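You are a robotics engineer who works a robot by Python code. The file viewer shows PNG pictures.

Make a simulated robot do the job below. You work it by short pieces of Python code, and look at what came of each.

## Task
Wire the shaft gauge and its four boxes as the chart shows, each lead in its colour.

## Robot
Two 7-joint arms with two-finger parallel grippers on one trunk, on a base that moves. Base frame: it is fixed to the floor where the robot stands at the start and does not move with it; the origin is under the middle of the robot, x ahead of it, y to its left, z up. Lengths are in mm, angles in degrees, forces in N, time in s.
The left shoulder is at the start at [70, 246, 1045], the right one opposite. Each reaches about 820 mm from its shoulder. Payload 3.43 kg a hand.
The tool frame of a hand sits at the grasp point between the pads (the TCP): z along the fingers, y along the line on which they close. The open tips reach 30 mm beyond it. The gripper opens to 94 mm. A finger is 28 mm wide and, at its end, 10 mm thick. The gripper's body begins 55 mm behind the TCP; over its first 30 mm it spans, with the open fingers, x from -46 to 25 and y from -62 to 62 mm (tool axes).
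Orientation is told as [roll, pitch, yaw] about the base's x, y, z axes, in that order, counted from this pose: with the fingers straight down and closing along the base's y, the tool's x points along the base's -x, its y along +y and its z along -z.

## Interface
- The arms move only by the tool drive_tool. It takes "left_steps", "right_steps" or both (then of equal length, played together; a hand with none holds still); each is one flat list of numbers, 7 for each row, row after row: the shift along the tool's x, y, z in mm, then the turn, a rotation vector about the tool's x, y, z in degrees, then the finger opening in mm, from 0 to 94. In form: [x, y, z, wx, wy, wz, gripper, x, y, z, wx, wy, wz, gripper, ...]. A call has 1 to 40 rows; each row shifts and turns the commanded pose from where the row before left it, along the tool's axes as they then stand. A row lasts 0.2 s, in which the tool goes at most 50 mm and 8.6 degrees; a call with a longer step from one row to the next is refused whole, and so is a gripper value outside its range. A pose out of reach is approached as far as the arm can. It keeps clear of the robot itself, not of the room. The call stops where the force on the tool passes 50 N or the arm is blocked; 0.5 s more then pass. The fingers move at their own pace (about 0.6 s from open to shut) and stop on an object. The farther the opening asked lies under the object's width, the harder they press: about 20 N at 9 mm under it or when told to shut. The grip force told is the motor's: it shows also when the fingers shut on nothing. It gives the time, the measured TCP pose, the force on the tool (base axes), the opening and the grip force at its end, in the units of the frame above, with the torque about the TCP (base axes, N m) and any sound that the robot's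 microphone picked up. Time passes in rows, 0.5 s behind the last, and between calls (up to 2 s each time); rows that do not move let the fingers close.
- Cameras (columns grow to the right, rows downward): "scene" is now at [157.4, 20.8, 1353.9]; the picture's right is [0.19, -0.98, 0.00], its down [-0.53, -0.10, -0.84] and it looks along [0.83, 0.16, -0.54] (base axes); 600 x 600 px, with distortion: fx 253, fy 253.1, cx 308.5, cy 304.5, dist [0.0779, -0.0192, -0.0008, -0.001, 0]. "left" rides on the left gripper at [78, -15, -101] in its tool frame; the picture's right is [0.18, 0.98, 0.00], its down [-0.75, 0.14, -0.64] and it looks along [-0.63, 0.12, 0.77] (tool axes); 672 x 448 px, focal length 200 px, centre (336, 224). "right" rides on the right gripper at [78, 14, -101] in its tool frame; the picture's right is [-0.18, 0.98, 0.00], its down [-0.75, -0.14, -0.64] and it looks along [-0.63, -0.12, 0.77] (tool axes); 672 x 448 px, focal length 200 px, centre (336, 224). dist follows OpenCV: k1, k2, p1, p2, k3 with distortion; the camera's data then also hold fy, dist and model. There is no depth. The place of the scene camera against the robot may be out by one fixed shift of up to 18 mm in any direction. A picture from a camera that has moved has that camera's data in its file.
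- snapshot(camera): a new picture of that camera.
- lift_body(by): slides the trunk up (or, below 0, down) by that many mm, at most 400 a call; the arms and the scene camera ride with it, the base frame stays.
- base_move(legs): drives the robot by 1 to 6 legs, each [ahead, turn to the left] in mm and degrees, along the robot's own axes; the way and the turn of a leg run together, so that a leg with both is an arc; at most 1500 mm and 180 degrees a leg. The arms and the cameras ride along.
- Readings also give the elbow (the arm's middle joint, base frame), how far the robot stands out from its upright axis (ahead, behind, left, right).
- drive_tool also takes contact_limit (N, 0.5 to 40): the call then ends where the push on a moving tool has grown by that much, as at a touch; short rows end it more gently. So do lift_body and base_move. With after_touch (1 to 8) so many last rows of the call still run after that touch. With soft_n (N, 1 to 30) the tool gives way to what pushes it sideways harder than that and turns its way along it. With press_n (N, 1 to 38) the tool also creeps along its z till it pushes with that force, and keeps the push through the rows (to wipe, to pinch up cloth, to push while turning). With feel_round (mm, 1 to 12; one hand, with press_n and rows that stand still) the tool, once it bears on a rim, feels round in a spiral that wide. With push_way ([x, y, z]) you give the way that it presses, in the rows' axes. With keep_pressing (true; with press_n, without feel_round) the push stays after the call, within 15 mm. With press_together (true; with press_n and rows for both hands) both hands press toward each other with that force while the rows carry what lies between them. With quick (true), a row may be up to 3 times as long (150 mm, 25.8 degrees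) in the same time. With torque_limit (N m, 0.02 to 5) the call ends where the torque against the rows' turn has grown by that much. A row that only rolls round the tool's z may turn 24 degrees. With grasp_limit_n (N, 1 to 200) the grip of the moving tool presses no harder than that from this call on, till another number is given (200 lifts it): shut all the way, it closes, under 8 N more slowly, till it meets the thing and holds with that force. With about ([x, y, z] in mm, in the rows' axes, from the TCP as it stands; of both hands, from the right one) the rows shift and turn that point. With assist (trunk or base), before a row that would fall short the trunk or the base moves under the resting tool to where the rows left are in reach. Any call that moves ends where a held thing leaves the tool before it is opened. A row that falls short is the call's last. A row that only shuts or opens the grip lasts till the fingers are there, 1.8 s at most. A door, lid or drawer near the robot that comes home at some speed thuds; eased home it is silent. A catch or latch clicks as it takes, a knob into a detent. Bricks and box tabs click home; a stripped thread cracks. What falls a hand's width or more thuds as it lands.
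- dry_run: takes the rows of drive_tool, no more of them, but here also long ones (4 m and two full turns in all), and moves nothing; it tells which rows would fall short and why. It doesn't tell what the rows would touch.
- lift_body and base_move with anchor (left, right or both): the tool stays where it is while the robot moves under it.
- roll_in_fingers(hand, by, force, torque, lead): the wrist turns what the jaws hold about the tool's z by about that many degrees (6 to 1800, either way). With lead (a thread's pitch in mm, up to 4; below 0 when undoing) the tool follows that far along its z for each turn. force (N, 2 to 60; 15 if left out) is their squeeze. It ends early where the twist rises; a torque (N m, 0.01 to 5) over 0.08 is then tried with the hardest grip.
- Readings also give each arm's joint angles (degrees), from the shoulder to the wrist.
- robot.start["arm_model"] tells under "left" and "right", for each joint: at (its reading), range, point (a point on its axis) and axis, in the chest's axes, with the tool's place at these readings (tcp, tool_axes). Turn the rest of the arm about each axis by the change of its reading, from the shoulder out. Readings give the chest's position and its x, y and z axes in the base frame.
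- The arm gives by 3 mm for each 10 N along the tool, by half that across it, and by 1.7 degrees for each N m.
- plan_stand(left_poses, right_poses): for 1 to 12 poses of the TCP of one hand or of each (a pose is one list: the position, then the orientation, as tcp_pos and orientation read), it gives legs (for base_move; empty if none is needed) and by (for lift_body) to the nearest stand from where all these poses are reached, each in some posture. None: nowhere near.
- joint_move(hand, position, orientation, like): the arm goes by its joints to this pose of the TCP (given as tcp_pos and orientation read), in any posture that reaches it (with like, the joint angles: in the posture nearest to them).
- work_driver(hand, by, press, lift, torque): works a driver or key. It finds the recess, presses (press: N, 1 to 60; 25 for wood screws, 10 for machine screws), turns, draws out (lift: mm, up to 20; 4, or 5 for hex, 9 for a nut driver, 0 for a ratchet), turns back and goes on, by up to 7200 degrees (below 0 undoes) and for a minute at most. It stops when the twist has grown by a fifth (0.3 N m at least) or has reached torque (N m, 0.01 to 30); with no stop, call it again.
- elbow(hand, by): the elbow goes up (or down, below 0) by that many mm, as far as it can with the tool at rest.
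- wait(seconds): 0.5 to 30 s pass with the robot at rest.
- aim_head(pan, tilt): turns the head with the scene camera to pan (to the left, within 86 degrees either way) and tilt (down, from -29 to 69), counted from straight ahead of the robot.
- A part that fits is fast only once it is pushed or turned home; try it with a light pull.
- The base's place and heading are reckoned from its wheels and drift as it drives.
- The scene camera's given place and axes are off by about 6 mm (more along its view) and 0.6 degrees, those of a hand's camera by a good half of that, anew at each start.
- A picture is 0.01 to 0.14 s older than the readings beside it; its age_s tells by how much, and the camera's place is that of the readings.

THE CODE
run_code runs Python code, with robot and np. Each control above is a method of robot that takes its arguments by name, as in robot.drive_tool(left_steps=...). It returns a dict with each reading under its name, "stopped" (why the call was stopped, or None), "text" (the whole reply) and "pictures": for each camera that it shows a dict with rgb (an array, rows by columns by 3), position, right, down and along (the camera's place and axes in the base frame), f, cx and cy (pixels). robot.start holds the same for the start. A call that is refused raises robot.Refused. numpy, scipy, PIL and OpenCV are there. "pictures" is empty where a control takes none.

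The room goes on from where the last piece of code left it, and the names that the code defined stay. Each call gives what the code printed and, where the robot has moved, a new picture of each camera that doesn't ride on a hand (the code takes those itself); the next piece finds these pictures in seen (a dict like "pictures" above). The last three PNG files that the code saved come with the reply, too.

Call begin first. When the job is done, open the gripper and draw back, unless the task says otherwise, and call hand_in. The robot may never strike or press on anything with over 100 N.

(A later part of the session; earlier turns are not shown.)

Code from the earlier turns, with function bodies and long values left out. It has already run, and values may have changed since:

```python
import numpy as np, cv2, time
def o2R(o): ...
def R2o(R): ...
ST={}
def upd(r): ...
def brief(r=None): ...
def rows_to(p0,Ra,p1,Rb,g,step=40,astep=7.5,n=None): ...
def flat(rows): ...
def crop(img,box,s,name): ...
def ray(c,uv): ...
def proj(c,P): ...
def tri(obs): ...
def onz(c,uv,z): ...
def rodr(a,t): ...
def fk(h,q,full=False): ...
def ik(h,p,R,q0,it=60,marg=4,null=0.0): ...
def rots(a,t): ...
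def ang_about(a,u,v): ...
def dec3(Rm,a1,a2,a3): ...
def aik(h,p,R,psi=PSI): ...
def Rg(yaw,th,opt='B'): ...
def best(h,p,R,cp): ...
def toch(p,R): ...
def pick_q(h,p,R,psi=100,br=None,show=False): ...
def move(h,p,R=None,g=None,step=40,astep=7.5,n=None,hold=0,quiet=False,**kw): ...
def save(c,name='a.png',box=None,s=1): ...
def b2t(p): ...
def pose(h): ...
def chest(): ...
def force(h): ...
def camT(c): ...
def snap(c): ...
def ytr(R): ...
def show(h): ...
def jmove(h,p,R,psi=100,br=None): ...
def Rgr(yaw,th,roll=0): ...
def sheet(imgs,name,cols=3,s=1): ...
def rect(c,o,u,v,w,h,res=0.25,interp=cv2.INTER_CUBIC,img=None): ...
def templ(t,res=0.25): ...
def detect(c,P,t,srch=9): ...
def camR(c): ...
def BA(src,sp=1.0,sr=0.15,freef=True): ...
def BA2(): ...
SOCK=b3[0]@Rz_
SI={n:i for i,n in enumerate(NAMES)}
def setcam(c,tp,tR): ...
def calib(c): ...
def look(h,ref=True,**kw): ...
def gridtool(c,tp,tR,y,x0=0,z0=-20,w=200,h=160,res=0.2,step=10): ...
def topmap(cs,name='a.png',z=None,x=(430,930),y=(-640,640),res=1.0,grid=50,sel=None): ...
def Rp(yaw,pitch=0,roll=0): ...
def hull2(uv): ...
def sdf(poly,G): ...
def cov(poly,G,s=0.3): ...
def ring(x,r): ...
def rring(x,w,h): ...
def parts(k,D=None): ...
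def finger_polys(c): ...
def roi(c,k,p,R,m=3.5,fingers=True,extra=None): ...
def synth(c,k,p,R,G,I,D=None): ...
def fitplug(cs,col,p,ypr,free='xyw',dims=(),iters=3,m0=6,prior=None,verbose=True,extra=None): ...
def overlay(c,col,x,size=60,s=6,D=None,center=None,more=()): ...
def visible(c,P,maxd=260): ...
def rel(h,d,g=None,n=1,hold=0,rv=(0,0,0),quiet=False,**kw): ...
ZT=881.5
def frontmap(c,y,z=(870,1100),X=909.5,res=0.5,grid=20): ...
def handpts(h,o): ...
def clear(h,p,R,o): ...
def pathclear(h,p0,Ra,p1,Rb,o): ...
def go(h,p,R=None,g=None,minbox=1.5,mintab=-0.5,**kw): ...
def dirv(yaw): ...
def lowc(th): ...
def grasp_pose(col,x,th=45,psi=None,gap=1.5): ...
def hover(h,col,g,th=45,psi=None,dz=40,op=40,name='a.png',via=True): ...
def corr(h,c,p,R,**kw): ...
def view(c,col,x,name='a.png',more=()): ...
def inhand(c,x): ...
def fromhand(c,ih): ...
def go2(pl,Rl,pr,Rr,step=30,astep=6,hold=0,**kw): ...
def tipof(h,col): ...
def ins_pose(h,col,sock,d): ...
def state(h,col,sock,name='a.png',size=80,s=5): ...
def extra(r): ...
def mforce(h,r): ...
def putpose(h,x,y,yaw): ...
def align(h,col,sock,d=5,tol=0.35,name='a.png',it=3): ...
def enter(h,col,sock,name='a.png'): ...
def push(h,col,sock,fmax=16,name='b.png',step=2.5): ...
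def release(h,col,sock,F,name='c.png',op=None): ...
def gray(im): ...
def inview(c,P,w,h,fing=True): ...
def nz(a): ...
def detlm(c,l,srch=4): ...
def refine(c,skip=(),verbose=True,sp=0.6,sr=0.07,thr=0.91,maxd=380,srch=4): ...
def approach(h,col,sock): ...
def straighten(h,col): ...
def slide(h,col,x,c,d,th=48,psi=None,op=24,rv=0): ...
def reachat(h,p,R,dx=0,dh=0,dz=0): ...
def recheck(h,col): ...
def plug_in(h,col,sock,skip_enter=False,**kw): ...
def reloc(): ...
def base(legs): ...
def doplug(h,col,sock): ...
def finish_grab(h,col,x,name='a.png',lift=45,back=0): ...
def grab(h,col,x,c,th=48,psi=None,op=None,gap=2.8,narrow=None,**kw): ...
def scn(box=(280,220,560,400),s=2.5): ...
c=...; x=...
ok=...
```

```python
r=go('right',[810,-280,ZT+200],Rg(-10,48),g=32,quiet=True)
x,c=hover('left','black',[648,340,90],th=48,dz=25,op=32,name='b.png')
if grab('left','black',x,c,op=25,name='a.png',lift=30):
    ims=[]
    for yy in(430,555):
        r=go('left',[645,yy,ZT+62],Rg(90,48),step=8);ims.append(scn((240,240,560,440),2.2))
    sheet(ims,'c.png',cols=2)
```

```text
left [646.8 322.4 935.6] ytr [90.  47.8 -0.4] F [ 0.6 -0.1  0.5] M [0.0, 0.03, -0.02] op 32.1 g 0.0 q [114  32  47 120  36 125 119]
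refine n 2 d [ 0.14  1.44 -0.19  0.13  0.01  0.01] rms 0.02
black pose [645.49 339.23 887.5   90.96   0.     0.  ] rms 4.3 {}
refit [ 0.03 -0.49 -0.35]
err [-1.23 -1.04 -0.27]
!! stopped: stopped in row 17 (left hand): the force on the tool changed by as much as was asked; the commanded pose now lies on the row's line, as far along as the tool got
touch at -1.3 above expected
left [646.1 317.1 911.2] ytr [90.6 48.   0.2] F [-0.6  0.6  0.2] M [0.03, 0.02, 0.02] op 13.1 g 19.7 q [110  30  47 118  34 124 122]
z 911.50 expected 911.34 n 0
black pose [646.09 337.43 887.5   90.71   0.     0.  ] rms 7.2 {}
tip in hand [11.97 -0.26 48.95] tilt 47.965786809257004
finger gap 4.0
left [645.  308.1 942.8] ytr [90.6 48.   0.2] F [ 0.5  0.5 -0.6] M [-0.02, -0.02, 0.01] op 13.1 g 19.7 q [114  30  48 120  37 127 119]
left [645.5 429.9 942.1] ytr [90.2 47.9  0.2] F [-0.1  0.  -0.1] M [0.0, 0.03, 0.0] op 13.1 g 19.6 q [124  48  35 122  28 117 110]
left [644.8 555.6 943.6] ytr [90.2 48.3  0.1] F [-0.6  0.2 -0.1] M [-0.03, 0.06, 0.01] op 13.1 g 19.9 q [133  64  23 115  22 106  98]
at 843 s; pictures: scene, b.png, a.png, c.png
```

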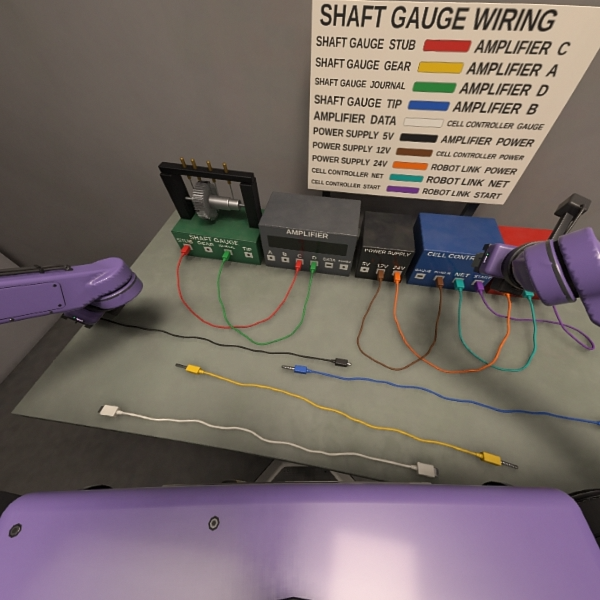

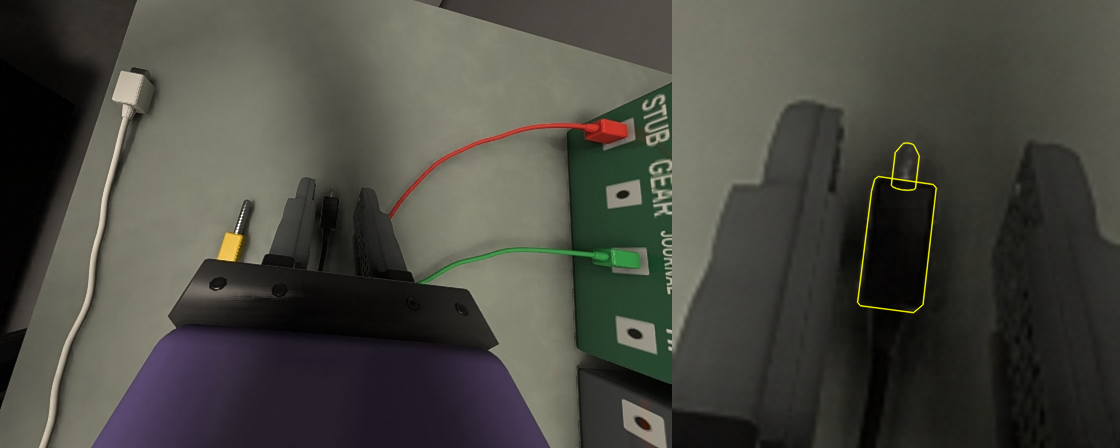

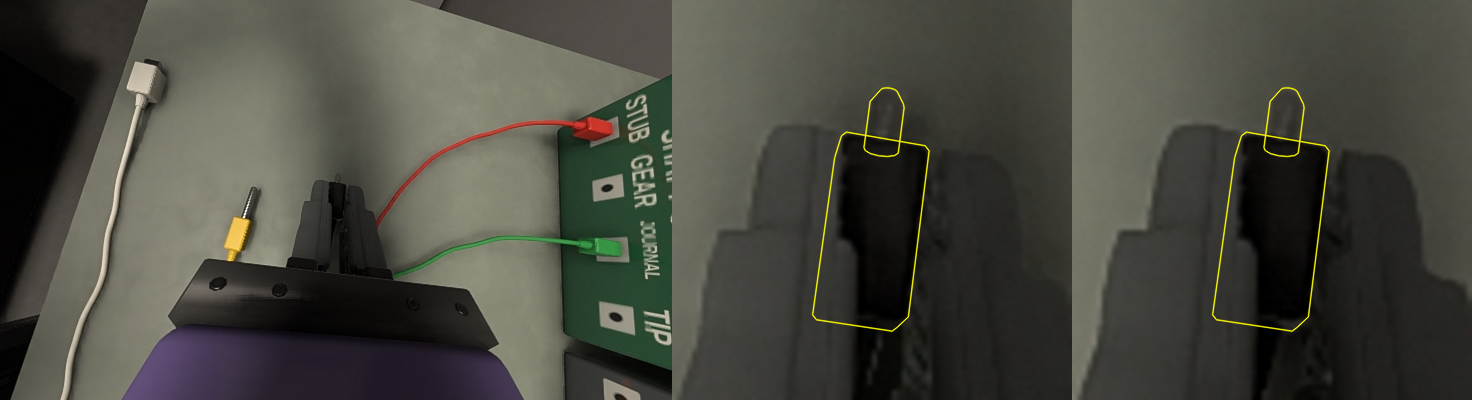

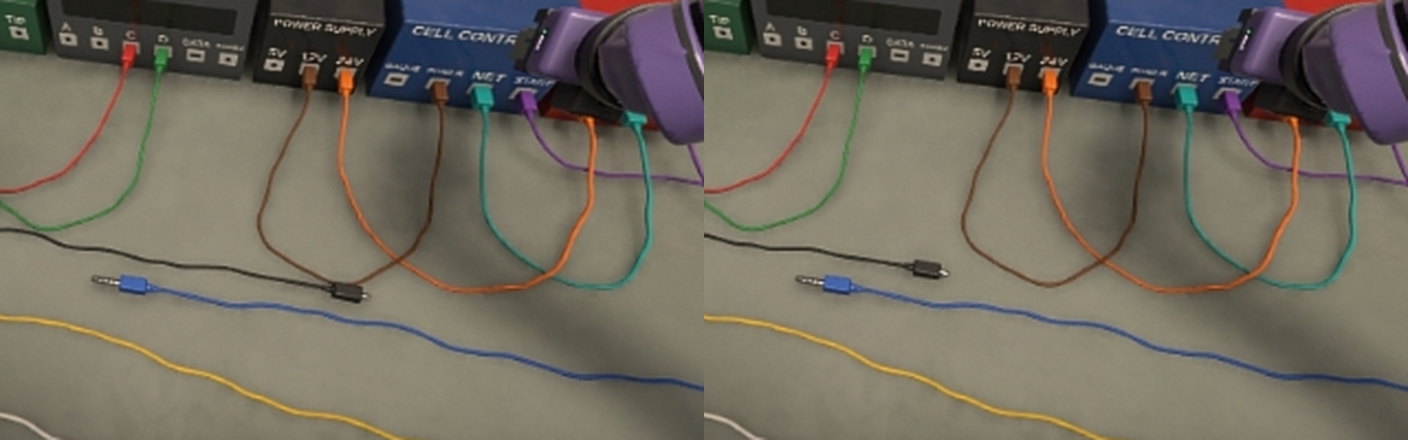

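```python
def fromscene(uv):
    c=snap('scene');return onz(c,uv,ZT+8)[0]
g=fromscene((341.5,362.5));gb=fromscene((301,370));print(g,gb,'blue known 610,65')
g=g-(gb-[610,65,gb[2]])
r=go('right',[780,-120,ZT+150],Rg(-40,48),quiet=True)
x,c=hover('right','black',[g[0],g[1],-90],th=48,dz=25,op=32,name='b.png')
```

```text
[644.84 -13.71 889.5 ] [611.85  73.6  889.5 ] blue known 610,65
right [644.4  -3.6 934.6] ytr [-90.   47.6   0. ] F [ 0.4 -0.  -0.1] M [-0.01, 0.0, -0.02] op 32.0 g 0.0 q [101   2  64  97  51 143 134]
refine n 6 d [-0.04  1.    0.01 -0.13 -0.    0.02] rms 0.03
black pose [640.22 -23.59 887.5  -91.47   0.     0.  ] rms 14.9 {}
at 848 s; pictures: scene, b.png
```

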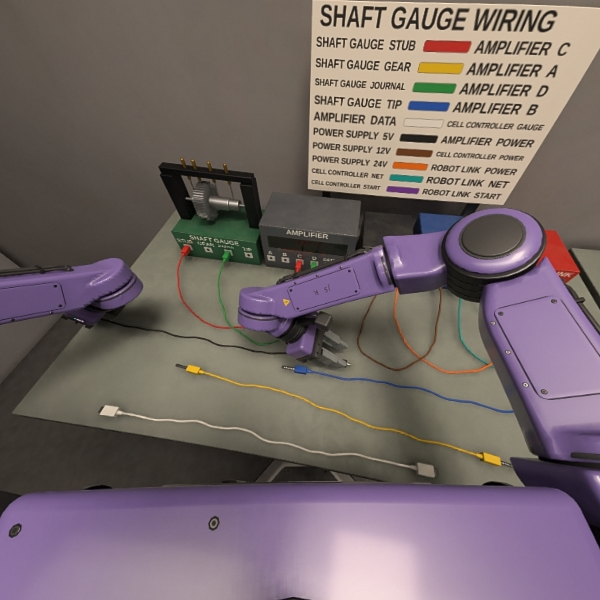

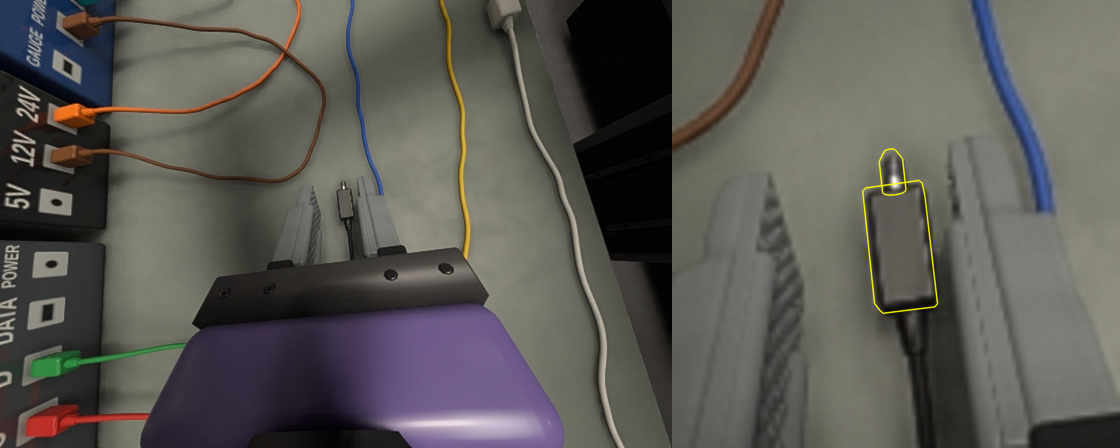

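```python
if grab('right','black',x,c,op=24,name='a.png'):
    r=go2([670,510,ZT+170],Rg(70,48),[670,0,ZT+170],Rg(-70,48),step=20,astep=5)
    r=go2([790,320,ZT+190],Rg(0,48),[800,-60,ZT+150],Rg(0,48),step=20,astep=5)
    approach('right','black','5V');d=recheck('right','black')
```

```text
refit [ 0.06 -0.4   0.45]
err [-0.49 -0.25  0.51]
!! stopped: stopped in row 18 (right hand): the force on the tool changed by as much as was asked; the commanded pose now lies on the row's line, as far along as the tool got
touch at 0.0 above expected
right [639.8  -4.7 911.7] ytr [-91.6  48.1  -0.1] F [-0.3  0.1  0.4] M [0.01, -0.01, 0.02] op 12.7 g 19.1 q [ 97   1  63  95  50 142 136]
z 911.40 expected 911.31 n 0
black pose [638.01 -24.93 887.5  -88.27   0.     0.  ] rms 15.0 {}
tip in hand [11.46 -0.05 48.45] tilt 48.10043353535041
finger gap 3.3
right [639.4   3.  955.8] ytr [-91.6  48.1  -0.1] F [ 0.1  0.7 -1. ] M [0.02, -0.03, -0.01] op 12.7 g 19.2 q [103   1  65  96  52 146 133]
left [ 668.8  508.9 1054.3] ytr [69.9 47.8  0.1] F [0.2 0.4 0.4] M [0.01, 0.02, -0.01] op 13.0 g 20.2 q [156  68  20 126  23 107  76]
right [ 671.1   -0.8 1050.5] ytr [-70.   48.2   0.1] F [ 0.9  0.3 -1.4] M [0.01, 0.02, -0.01] op 12.7 g 18.8 q [123   2  66 104  53 143 111]
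left [ 791.9  321.9 1068.1] ytr [ 0.1 48.1 -0.3] F [ 0.5 -0.7  0.4] M [-0.03, -0.04, 0.03] op 13.1 g 19.5 q [138  60  41 123  49  52  51]
right [ 800.2  -59.  1034. ] ytr [-0.2 48.2 -0.1] F [0.2 0.1 0. ] M [0.03, -0.02, -0.03] op 12.7 g 20.2 q [124  42  56 130  28  87  81]
right [850.1 -61.  943.2] ytr [-0.2 48.   0.1] F [-0.7  0.5 -0.5] M [0.03, -0.01, -0.01] op 12.7 g 19.3 q [111  37  51 118  18  78  88]
tip-socket [-14.02   0.69  -0.43] ypr [-0.31 -0.05 -0.07] n 16 F [-0.7  0.5 -0.5]
in-hand check [-0.76 -0.13]
at 865 s; pictures: scene, a.png, b.png
```

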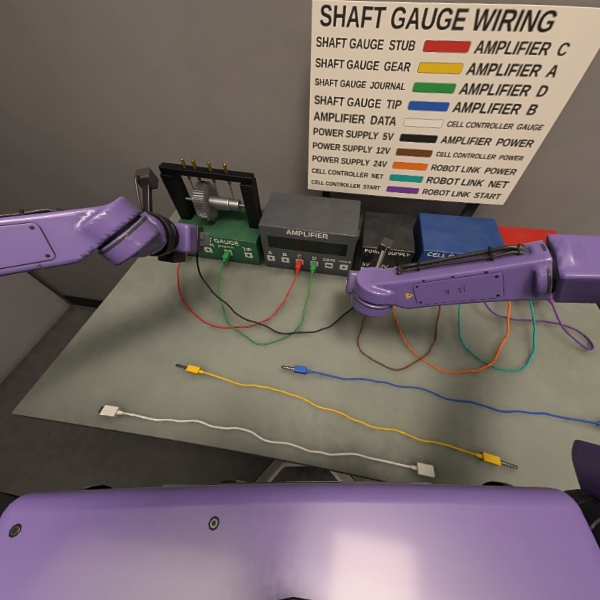

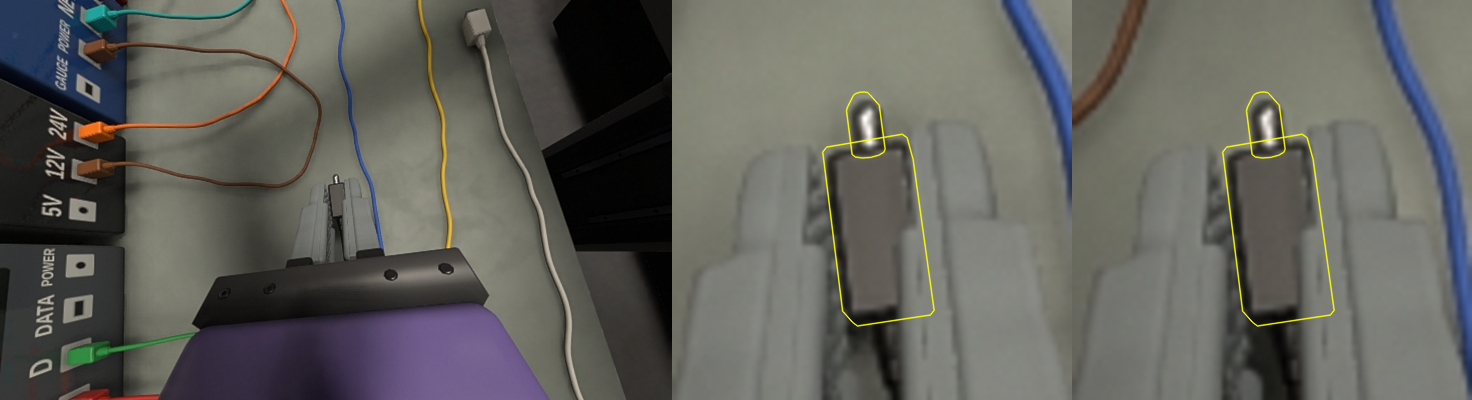

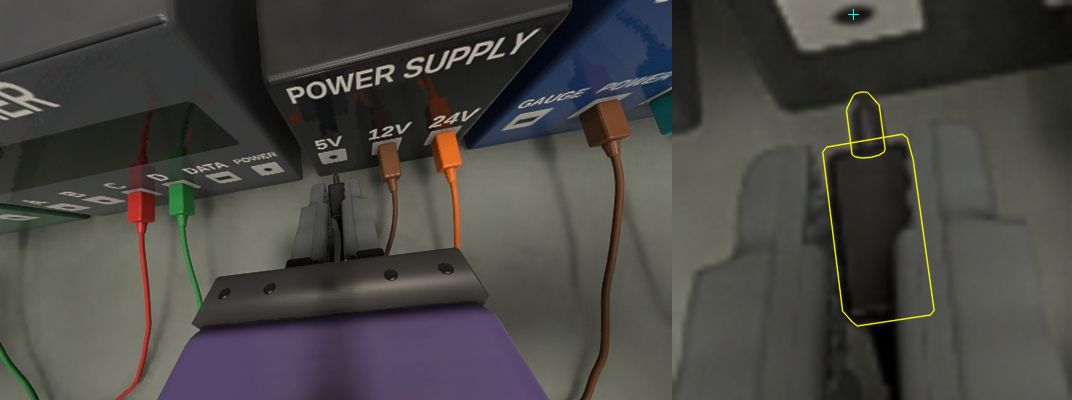

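```python
ok=plug_in('right','black','5V')
if ok:
    r=go('right',[820,-150,ZT+190],Rg(0,48),g=32,quiet=True)
    r=go('right',[810,-400,ZT+200],Rg(0,48),g=32,quiet=True)
    r=go('left',[800,30,ZT+190],Rg(0,48),step=20,quiet=True)
    ok=doplug('left','black','APOW')
    if ok: r=go('left',[790,250,ZT+170],Rg(20,48),g=32,quiet=True)
```

```text
tip-socket [-14.02   0.69  -0.43] ypr [-0.31 -0.06 -0.07] n 16 F [-0.7  0.5 -0.5]
tip-socket [-8.16  1.17  0.22] ypr [-0.23 -0.08 -0.05] n 17 F [ 0.3 -0.8  0.1]
tip-socket [-2.96 -0.46 -0.12] ypr [-0.29 -0.07 -0.04] n 16 F [-0.1  0.1 -0.3]
tip-socket [1.64 0.39 0.11] ypr [-0.16 -0.1  -0.03] n 16 F [-1.4  1.4 -1.1]
tip-socket [2.87 0.37 0.14] ypr [-0.1  -0.19  0.01] n 16 F [-2.7  1.5 -0.7]
  depth 4.6 F [-4.84  1.39 -0.59]  
  depth 6.1 F [-6.58  1.2  -0.65]  
  depth 8.1 F [-9.84  1.33 -0.14]  
!! heard snap
  depth 11.4 F [-8.35  2.14 -0.38] snap 
  depth 11.8 F [-11.86   2.19  -2.04]  
  depth 11.8 F [-16.47   2.47  -0.63]  
tip-socket [10.76  0.21  0.15] ypr [ 0.04 -0.82  0.  ] n 11 F [-16.6   1.7  -0.5]
heard ['snap'] short of flush by -1.0
unloaded [-1.38  2.49 -1.64]
light pull [ 0.99  2.03 -2.01]
tip-socket [10.77  0.18  0.21] ypr [-0.15 -0.17 -0.02] n 12 F [ 0.9  1.9 -1.5]
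seat gap 0.2 0.5544966076158033 0.49688712009623637
left [849.5  -2.  944.1] ytr [ 0.1 48.   0.2] F [-0.1  0.3 -0.4] M [0.01, 0.01, -0.01] op 13.0 g 20.0 q [108  -3  56  89  36  64  88]
tip-socket [-13.77   1.99  -0.61] ypr [ 0.09  0.11 -0.25] n 15 F [-0.1  0.3 -0.4]
in-hand check [ 0.11 -0.26]
tip-socket [-13.77   1.98  -0.61] ypr [ 0.09  0.11 -0.25] n 15 F [-0.1  0.3 -0.4]
tip-socket [-8.39  0.24 -1.06] ypr [ 0.11  0.11 -0.26] n 14 F [ 0.8 -0.1 -1. ]
tip-socket [-3.13 -0.94 -0.35] ypr [ 0.05  0.11 -0.24] n 13 F [ 0.2 -0.2 -0.1]
tip-socket [2.27 0.01 0.06] ypr [ 0.08 -0.02 -0.25] n 13 F [-3.3  0.3  0. ]
  depth 4.3 F [-5.53 -0.06  0.43]  
  depth 4.4 F [-9.06 -0.27 -0.5 ]  
!! heard snap
  depth 9.0 F [-7.92 -0.18  0.  ] snap 
  depth 10.5 F [-9.26  0.17 -1.32]  
  depth 10.4 F [-12.89   0.47  -1.61]  
  depth 10.5 F [-18.81   1.42  -1.94]  
tip-socket [9.66 0.02 0.  ] ypr [ 0.1  -0.9  -0.23] n 9 F [-18.8   2.2  -1.9]
heard ['snap'] short of flush by 0.1
unloaded [-2.21 -1.46 -1.56]
light pull [-0.18 -2.25 -2.32]
tip-socket [9.63 0.06 0.07] ypr [-0.07 -0.11 -0.32] n 10 F [ 0.1 -2.1 -1.8]
seat gap -0.0 -0.4101112088416219 -0.8128566384414704
at 911 s; pictures: scene, a.png, b.png, c.png
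```

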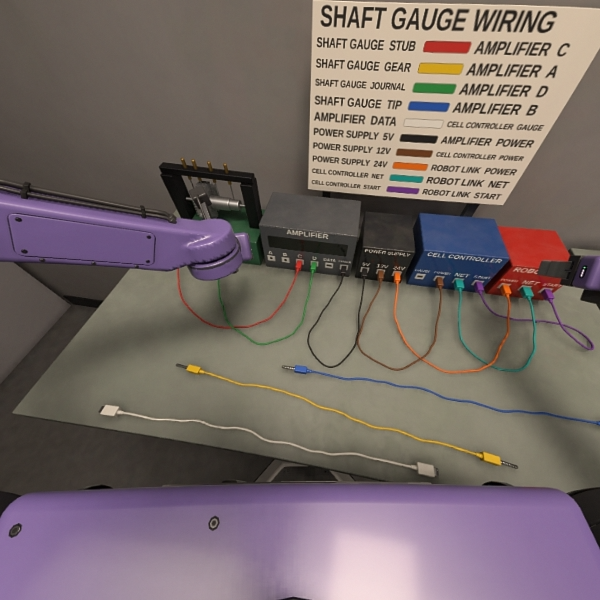

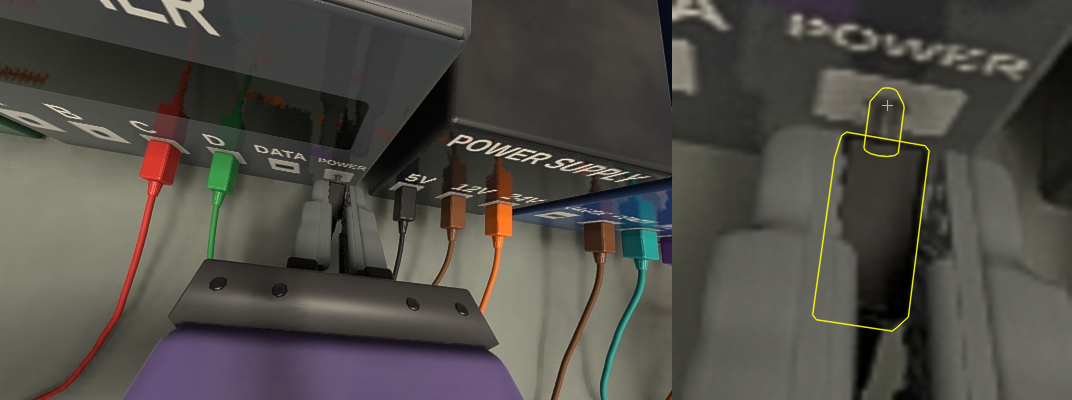

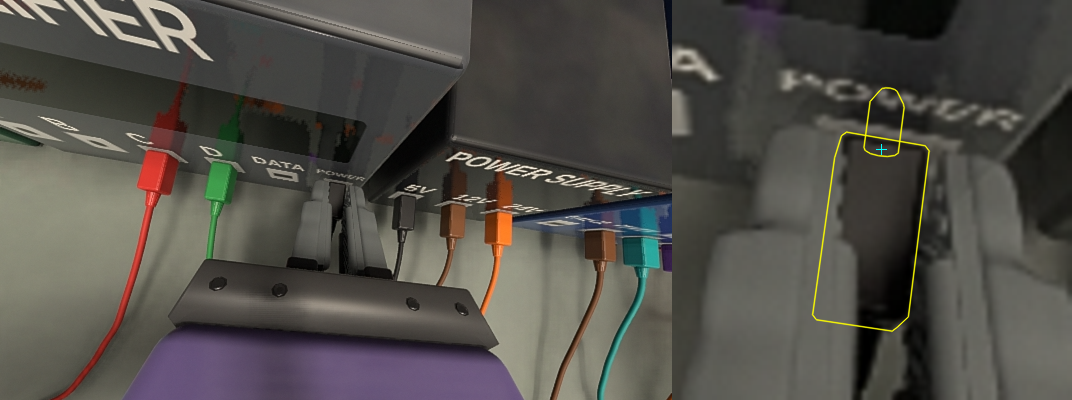

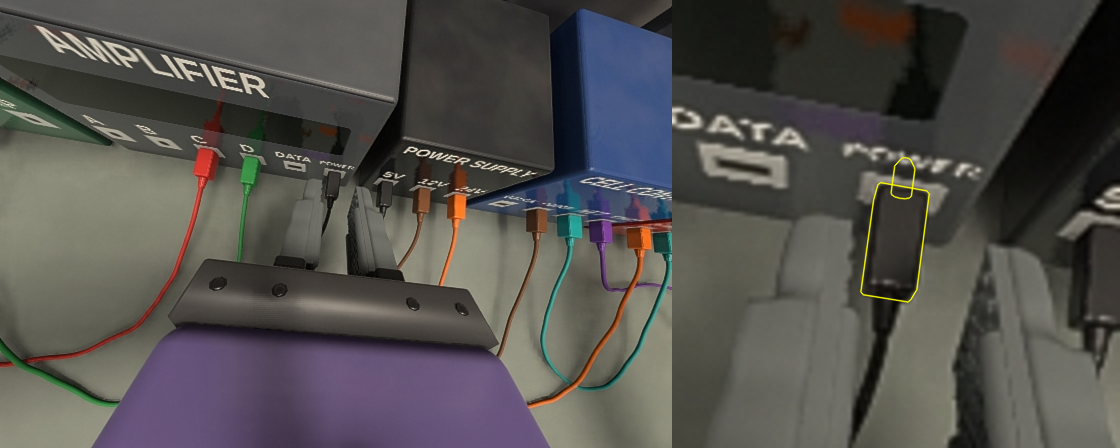

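```python
def greach(h,x,y,yaw,dx=0,dh=0,dz=0,th=48):
    pg,Rq=grasp_pose('red',np.array([x,y,0,yaw,0,0.]),th,None,2.8);return min(reachat(h,pg,Rq,dx,dh,dz),reachat(h,pg+[0,0,80],Rq,dx,dh,dz))
for dx,dh,dz in((0,0,0),(-60,0,0),(-85,-10,0),(-150,-10,0),(0,0,80),(-85,-10,80)):
    print(dx,dh,dz,'blueL',greach('left',610,65,90,dx,dh,dz),'blueR',[greach('right',610,y,-90,dx,dh,dz) for y in(-538,-300,-150)],'yel',greach('left',574,305,83,dx,dh,dz),[greach('right',506+20*i,y,-95,dx,dh,dz) for i,y in enumerate((-303,-100))],'white',greach('left',468,430,90,dx,dh,dz),greach('right',467,-190,-90,dx,dh,dz))
r=go('left',[720,150,ZT+150],Rg(55,48),quiet=True)
x,c=hover('left','blue',[610,65,90],th=48,dz=25,op=32,name='b.png')
```

```text
0 0 0 blueL 10 blueR [3, -99, 16] yel 4 [-99, 17] white -99 -99
-60 0 0 blueL 10 blueR [12, 10, 27] yel 15 [-99, 25] white -99 1
-85 -10 0 blueL 21 blueR [24, 25, 28] yel 10 [7, 22] white -99 12
-150 -10 0 blueL 20 blueR [38, 40, 24] yel 23 [20, 19] white 4 24
0 0 80 blueL 9 blueR [8, 4, 21] yel 9 [-99, 21] white -99 0
-85 -10 80 blueL 20 blueR [29, 29, 27] yel 15 [12, 22] white -99 17
left [609.6  44.4 935.7] ytr [89.8 48.2 -0.1] F [1.1 0.3 0.7] M [-0.03, -0.02, 0.01] op 31.8 g 0.1 q [111 -19  60  92  66 128 133]
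refine n 1 d [-0.36  1.42 -0.01  0.    0.    0.08] rms 0.01
blue pose [607.04  63.67 887.5   89.37   0.     0.  ] rms 5.0 {}
at 915 s; pictures: scene, b.png
```

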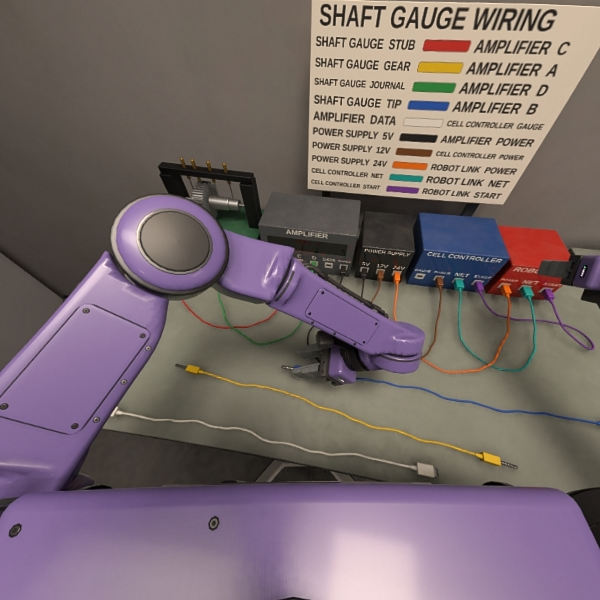

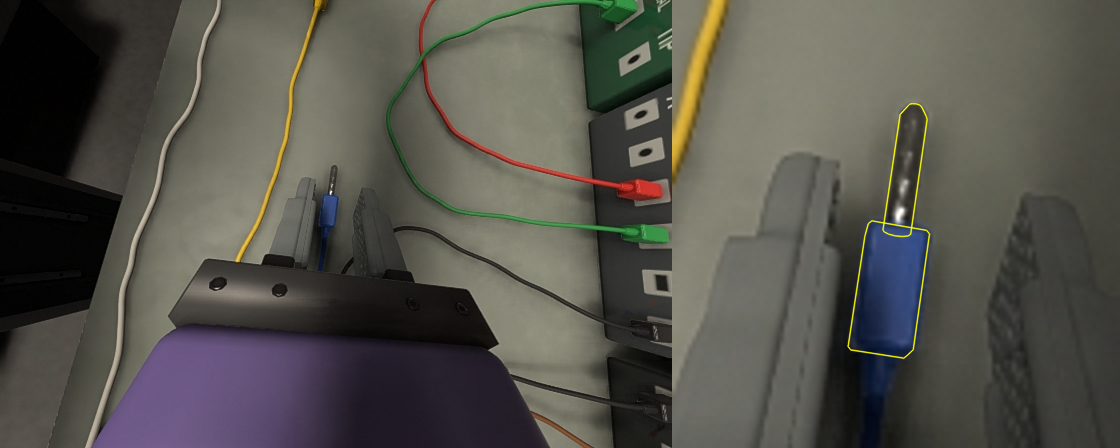

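```python
def best_elbow(h,p=None,R=None,apply=True):
    p0,R0_=pose(h);o=aik(h,*toch(p0 if p is None else p,R0_ if R is None else R));cp,cR=chest();br=2 if ST[h+'_joint angles'][5]>0 else 3
    m=np.where((o['br']==br)&(o['el'][:,2]+cp[2]>1050),o['mg'],-99);i=m.argmax();dz=o['el'][i,2]+cp[2]-ST[h+'_elbow'][2]
    print('best',o['q'][i],m[i],'dz',dz)
    if apply and abs(dz)>15: r=upd(robot.elbow(hand=h,by=float(dz)));show(h)
best_elbow('left')
c=look('left');x,_,_=fitplug([c],'blue',x[:3],x[3:])
if grab('left','blue',x,c,op=25,name='a.png',lift=30):
    r=go('left',[615,250,ZT+62],Rg(88,48),step=12)
    r=go('left',[622,440,ZT+62],Rg(85,48),step=12)
```

```text
best [ 98.2  -12.76  67.77  92.34  36.49 151.18 118.97] 10.24326925647668 dz -53.62673917503116
left [610.1  45.6 935.9] ytr [89.8 48.  -0.1] F [0.8 0.4 0.2] M [0.04, 0.0, 0.01] op 31.8 g 0.0 q [ 98 -13  67  92  38 149 121]
refine n 1 d [-0.5   0.7  -0.5  -0.01  0.03  0.06] rms 0.01
blue pose [607.44  63.83 887.5   89.43   0.     0.  ] rms 5.5 {}
refit [ 0.4  -1.39  0.37]
err [1.11 1.09 0.97]
!! stopped: stopped in row 19 (left hand): the force on the tool changed by as much as was asked; the commanded pose now lies on the row's line, as far along as the tool got
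touch at -0.7 above expected
left [607.7  44.2 911. ] ytr [89.3 48.1 -0.1] F [ 0.3 -0.   0.9] M [-0.01, -0.03, -0.03] op 12.8 g 20.5 q [ 95 -14  65  91  37 147 122]
z 911.80 expected 911.30 n 0
blue pose [606.34  63.13 887.5   88.68   0.     0.  ] rms 5.2 {}
tip in hand [24.56 -0.18 63.31] tilt 48.14029168018999
finger gap 2.7
left [607.   35.  942.4] ytr [89.3 48.1 -0.1] F [-0.2  0.7  0.2] M [-0.01, 0.01, -0.02] op 12.8 g 19.8 q [ 99 -15  68  91  39 150 120]
left [613.6 249.6 940.1] ytr [87.8 47.8  0.1] F [-0.3  0.5  0.5] M [-0.03, -0.01, -0.01] op 12.8 g 19.6 q [108  24  56 123  33 136 122]
left [623.9 439.2 943.9] ytr [85.4 47.9 -0.2] F [0.7 0.4 0.4] M [-0.03, -0.02, -0.03] op 12.8 g 20.0 q [126  56  32 129  20 118 106]
at 934 s; pictures: scene, a.png
```

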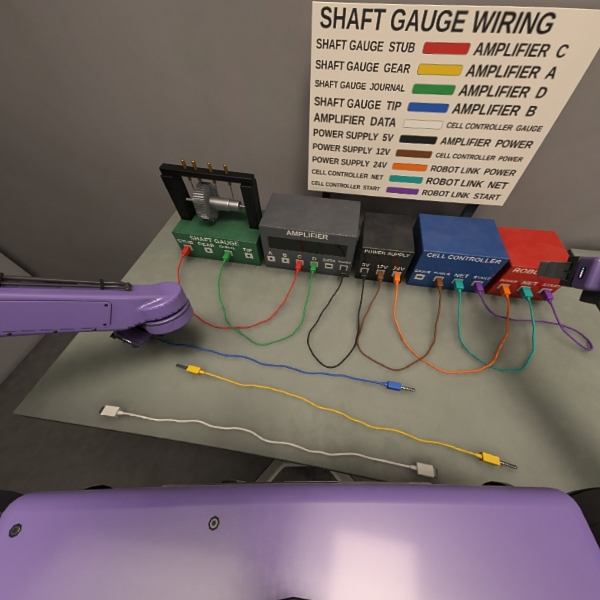

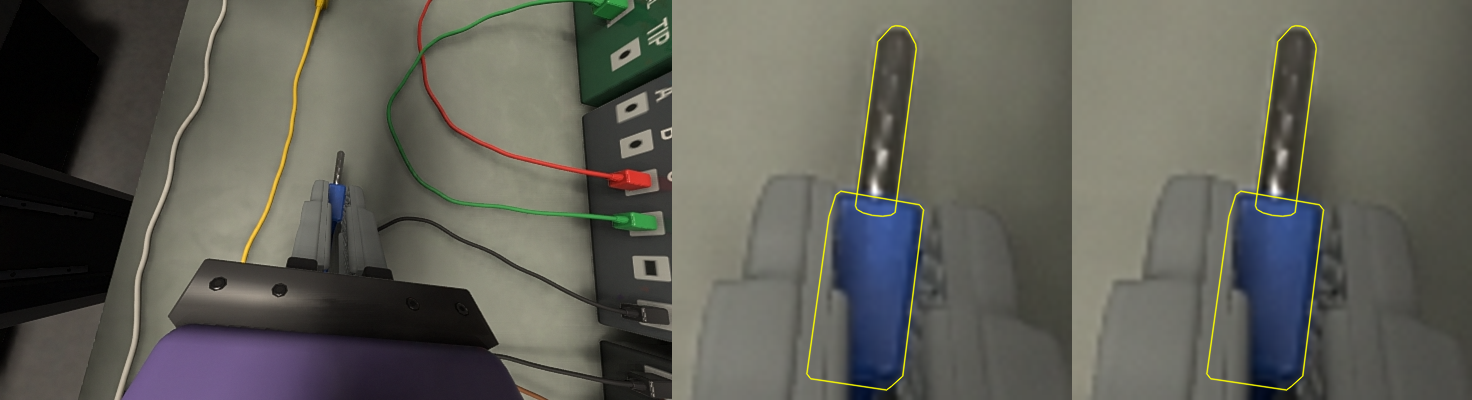

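```python
g=fromscene((394,385));g=g-[2,8,0];print(g)
r=go('right',[810,-250,ZT+190],Rg(-25,48),quiet=True)
r=go('right',[740,-120,ZT+140],Rg(-60,48),quiet=True)
x,c=hover('right','blue',[g[0],g[1],-90],th=48,dz=25,op=32,name='b.png')
```

```text
[ 613.79 -137.48  889.5 ]
right [ 613.8 -116.5  934.3] ytr [-89.9  47.6   0.5] F [ 0.2 -0.   0.8] M [-0.02, 0.02, -0.03] op 32.1 g 0.1 q [102  22  61 122  46 141 141]
refine n 1 d [ 0.38  0.69  0.33 -0.   -0.02  0.05] rms 0.01
blue pose [ 609.1  -140.06  887.5   -91.88    0.      0.  ] rms 7.9 {}
at 940 s; pictures: scene, b.png
```

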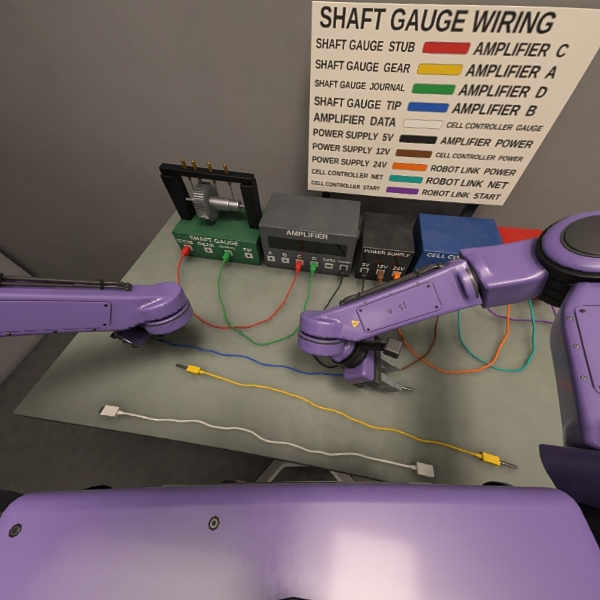

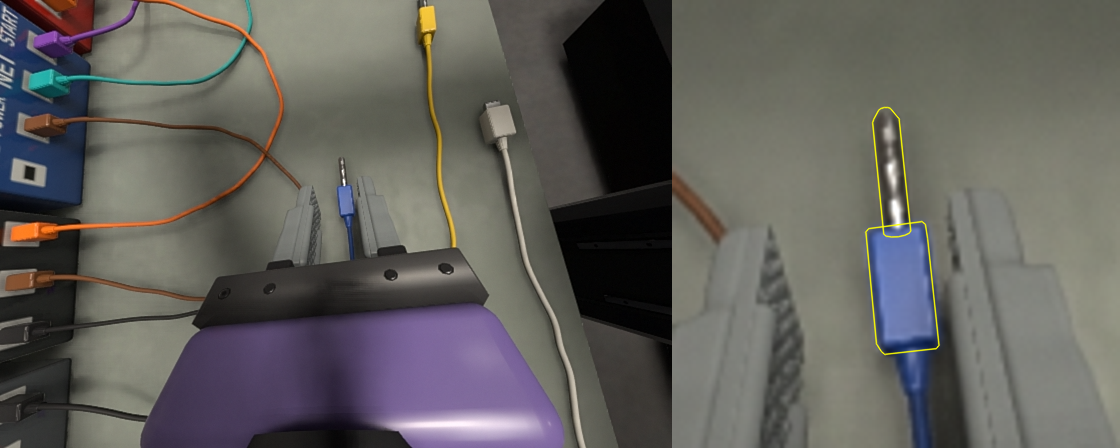

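```python
if grab('right','blue',x,c,op=25,name='a.png'):
    r=go2([670,420,ZT+170],Rg(65,48),[670,-90,ZT+170],Rg(-70,48),step=20,astep=5)
    r=go2([790,320,ZT+190],Rg(0,48),[790,-60,ZT+190],Rg(0,48),step=20,astep=5)
    r=go('left',[785,271,ZT+130],Rg(0,48),step=20,quiet=True)
    approach('left','blue','TIP');d=recheck('left','blue')
```

```text
refit [-0.32 -0.07 -0.03]
err [-1.34  1.22  0.55]
!! stopped: stopped in row 20 (right hand): the force on the tool changed by as much as was asked; the commanded pose now lies on the row's line, as far along as the tool got
touch at -1.4 above expected
right [ 611.1 -120.8  912.6] ytr [-92.1  48.3  -0.1] F [-0.3 -0.3  0. ] M [0.01, 0.01, 0.02] op 13.0 g 19.6 q [ 98  22  60 120  44 140 145]
z 911.15 expected 911.26 n 0
blue pose [ 608.02 -140.11  887.5   -90.56    0.      0.  ] rms 6.9 {}
tip in hand [24.71  0.08 63.4 ] tilt 48.307697998810525
finger gap 2.9
right [ 609.5 -113.1  955.4] ytr [-92.1  48.3  -0.1] F [-0.1  0.3  0. ] M [0.01, -0.02, -0.01] op 13.0 g 19.3 q [105  22  63 122  48 144 141]
left [ 672.   420.7 1051.7] ytr [64.9 47.8 -0.1] F [ 0.8 -0.4 -0.3] M [-0.01, 0.0, -0.01] op 12.8 g 20.6 q [144  59  35 132  26 113  83]
right [ 669.   -92.  1051.6] ytr [-69.8  48.   -0.1] F [ 0.7 -0.4 -0.2] M [-0.02, -0.01, -0.01] op 13.0 g 19.4 q [126  20  62 122  50 141 114]
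left [ 788.5  317.9 1072.6] ytr [ 0.1 48.1 -0.1] F [ 0.5  0.  -0.5] M [0.02, -0.01, -0.02] op 12.9 g 20.4 q [134  62  47 123  47  55  49]
right [ 791.6  -60.  1072.2] ytr [-0.2 47.7 -0.3] F [-0.1  0.6 -0.5] M [-0.01, 0.01, -0.04] op 13.0 g 19.7 q [128  44  60 131  33  90  76]
left [830.2 272.7 946.5] ytr [-0.5 48.   0. ] F [-1.1 -0.7 -0.4] M [0.01, -0.02, 0.0] op 12.9 g 19.9 q [111  47  49 113  24  49  75]
tip-socket [-14.08   2.54   1.21] ypr [-0.28 -0.06  0.02] n 16 F [-1.1 -0.7 -0.4]
in-hand check [-0.17  0.17]
at 959 s; pictures: scene, a.png, b.png
```

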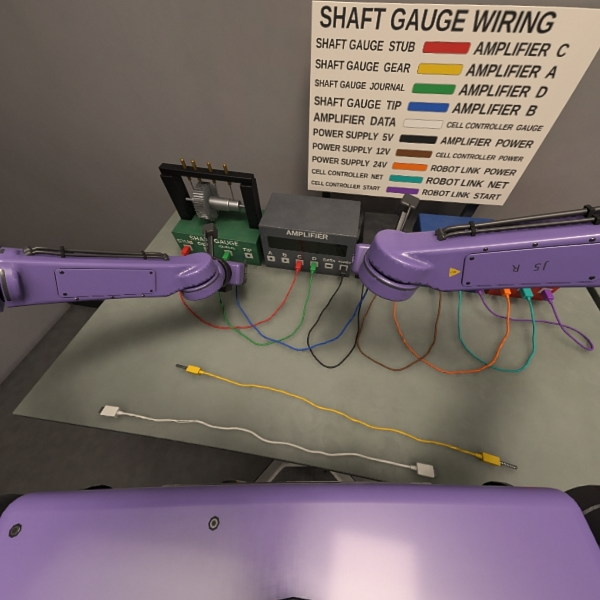

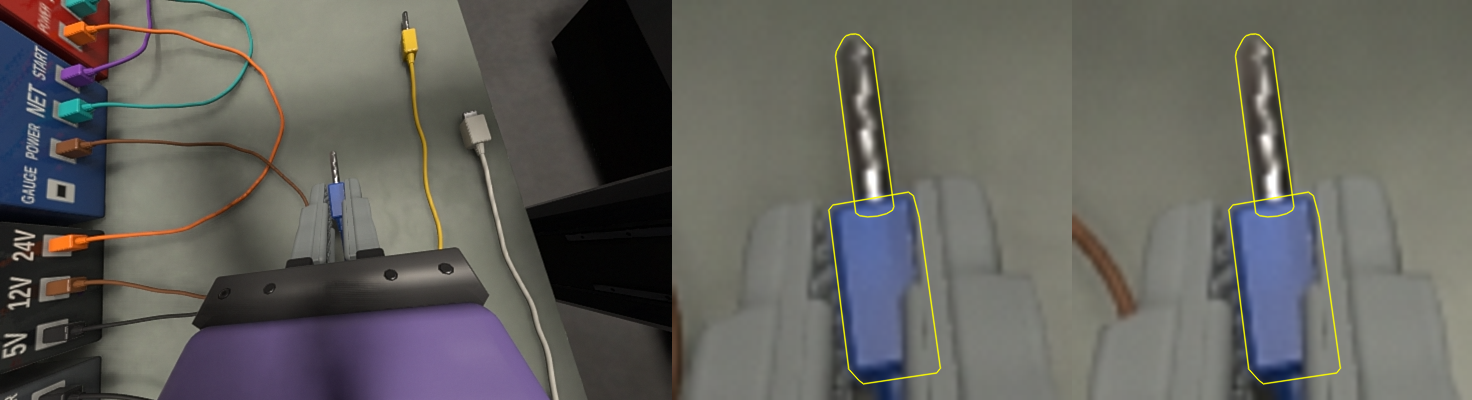

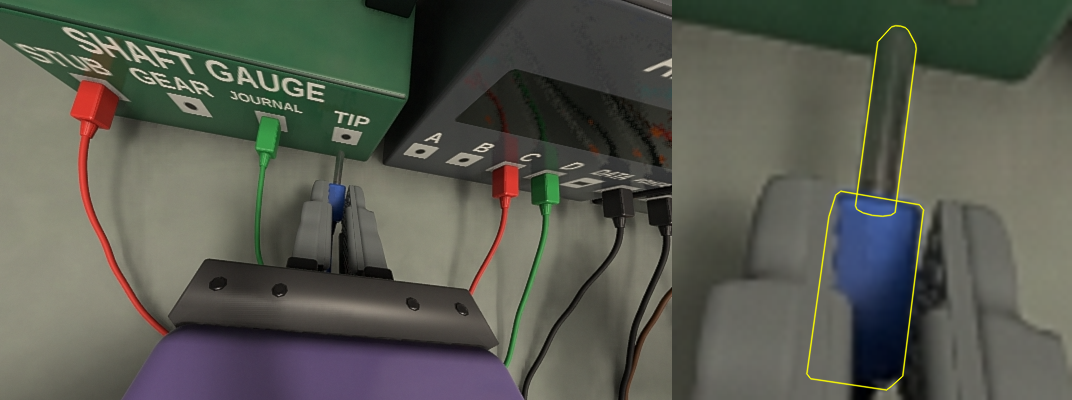

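```python
ok=plug_in('left','blue','TIP')
if ok:
    r=go('left',[780,480,ZT+170],Rg(20,48),g=32,quiet=True)
    r=go('right',[785,150,ZT+170],Rg(0,48),step=20,quiet=True)
    ok=doplug('right','blue','B')
    if ok: r=go('right',[800,-100,ZT+170],Rg(-20,48),g=32,quiet=True)
```

```text
tip-socket [-14.08   2.54   1.21] ypr [-0.28 -0.06  0.02] n 16 F [-1.1 -0.7 -0.4]
tip-socket [-8.46  0.22 -0.87] ypr [-0.31  0.01 -0.01] n 15 F [ 0.5 -0.4 -0.6]
tip-socket [-3.51  0.45  0.06] ypr [-0.29  0.   -0.  ] n 15 F [-0.4 -0.2  0. ]
tip-socket [ 3.44 -0.19  0.45] ypr [-0.26 -0.08 -0.02] n 14 F [-0.1  0.5 -0.7]
  depth 5.4 F [-0.94 -0.46 -1.37]  
  depth 8.4 F [-1.72 -1.44 -2.73]  
  depth 10.4 F [-1.99 -0.91 -2.72]  
  depth 11.3 F [-3.58 -0.29 -2.51]  
  depth 16.4 F [-2.8  -0.24 -2.84]  
  depth 17.9 F [-2.44 -0.55 -2.73]  
  depth 17.9 F [-5.61 -0.39 -2.87]  
  depth 20.4 F [-9.15 -0.3  -3.51]  
  depth 21.9 F [-9.88 -0.05 -2.85]  
  depth 23.9 F [-9.24 -0.04 -4.52]  
  depth 26.9 F [-9.84 -0.71 -5.01]  
!! heard snap
  depth 30.8 F [-9.97 -1.08 -4.86] snap 
  depth 31.0 F [-13.57  -2.09  -4.79]  
  depth 31.1 F [-18.37  -1.41  -5.29]  
tip-socket [30.18  0.02  0.12] ypr [-0.04 -0.83 -0.12] n 10 F [-18.9  -1.5  -5.5]
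heard ['snap'] short of flush by 0.1
unloaded [-1.71  0.69 -4.66]
light pull [ 0.74  0.14 -4.75]
tip-socket [30.2  -0.01  0.6 ] ypr [-0.02 -0.04 -0.  ] n 10 F [ 1.6  0.2 -4.6]
seat gap 0.4 0.11108518116043342 0.5231854357057006
right [829.2 163.3 945. ] ytr [-0.  48.2  0.1] F [ 0.3  0.5 -0.1] M [-0.03, 0.01, 0.01] op 12.9 g 18.9 q [102  -4  62  84  30  87  86]
tip-socket [-15.76   0.47   0.02] ypr [-0.02 -0.13 -0.11] n 14 F [ 0.3  0.5 -0.1]
in-hand check [-0.66  0.09]
tip-socket [-15.76   0.47   0.03] ypr [-0.02 -0.13 -0.11] n 14 F [ 0.3  0.5 -0.1]
tip-socket [-7.78  0.01  0.19] ypr [-0.02 -0.15 -0.1 ] n 14 F [ 0.  -0.5  0.4]
tip-socket [-3.83 -0.15  0.85] ypr [-0.02 -0.11 -0.1 ] n 14 F [-1.2  0.6 -0.1]
tip-socket [3.21 0.24 0.58] ypr [-0.02 -0.09 -0.09] n 14 F [ 0.3  0.2 -0.2]
  depth 6.4 F [-0.49 -0.52 -0.54]  
  depth 6.9 F [-1.18 -1.09 -1.67]  
  depth 12.3 F [-1.19 -0.1  -0.22]  
  depth 12.6 F [-3.4   0.27 -2.74]  
  depth 17.5 F [-2.61 -0.33 -1.85]  
  depth 16.9 F [-2.78  0.25 -1.26]  
  depth 17.7 F [-4.57  0.02 -2.65]  
  depth 19.6 F [-6.94 -1.36 -3.28]  
  depth 20.9 F [-9.84 -2.16 -3.16]  
  depth 24.4 F [-9.92 -1.26 -3.93]  
  depth 25.3 F [-10.89  -2.33  -5.83]  
!! heard snap
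  depth 30.3 F [-10.62  -1.55  -4.63] snap 
  depth 32.3 F [-11.18  -0.95  -5.54]  
  depth 32.6 F [-15.55  -2.13  -5.41]  
  depth 32.7 F [-20.5   -3.92  -3.74]  
tip-socket [30.62  0.22  0.38] ypr [ 0.05 -1.15 -0.23] n 9 F [-21.1  -4.9  -3.4]
heard ['snap'] short of flush by -0.3
unloaded [-5.9  -0.39 -3.25]
light pull [ 0.86  1.82 -2.85]
tip-socket [30.64  0.22  0.64] ypr [ 0.26 -0.16  0.03] n 11 F [ 0.2  1.2 -3.3]
seat gap 0.4 0.06203983178824046 -0.398865401146016
at 1023 s; pictures: scene, a.png, b.png, c.png
```

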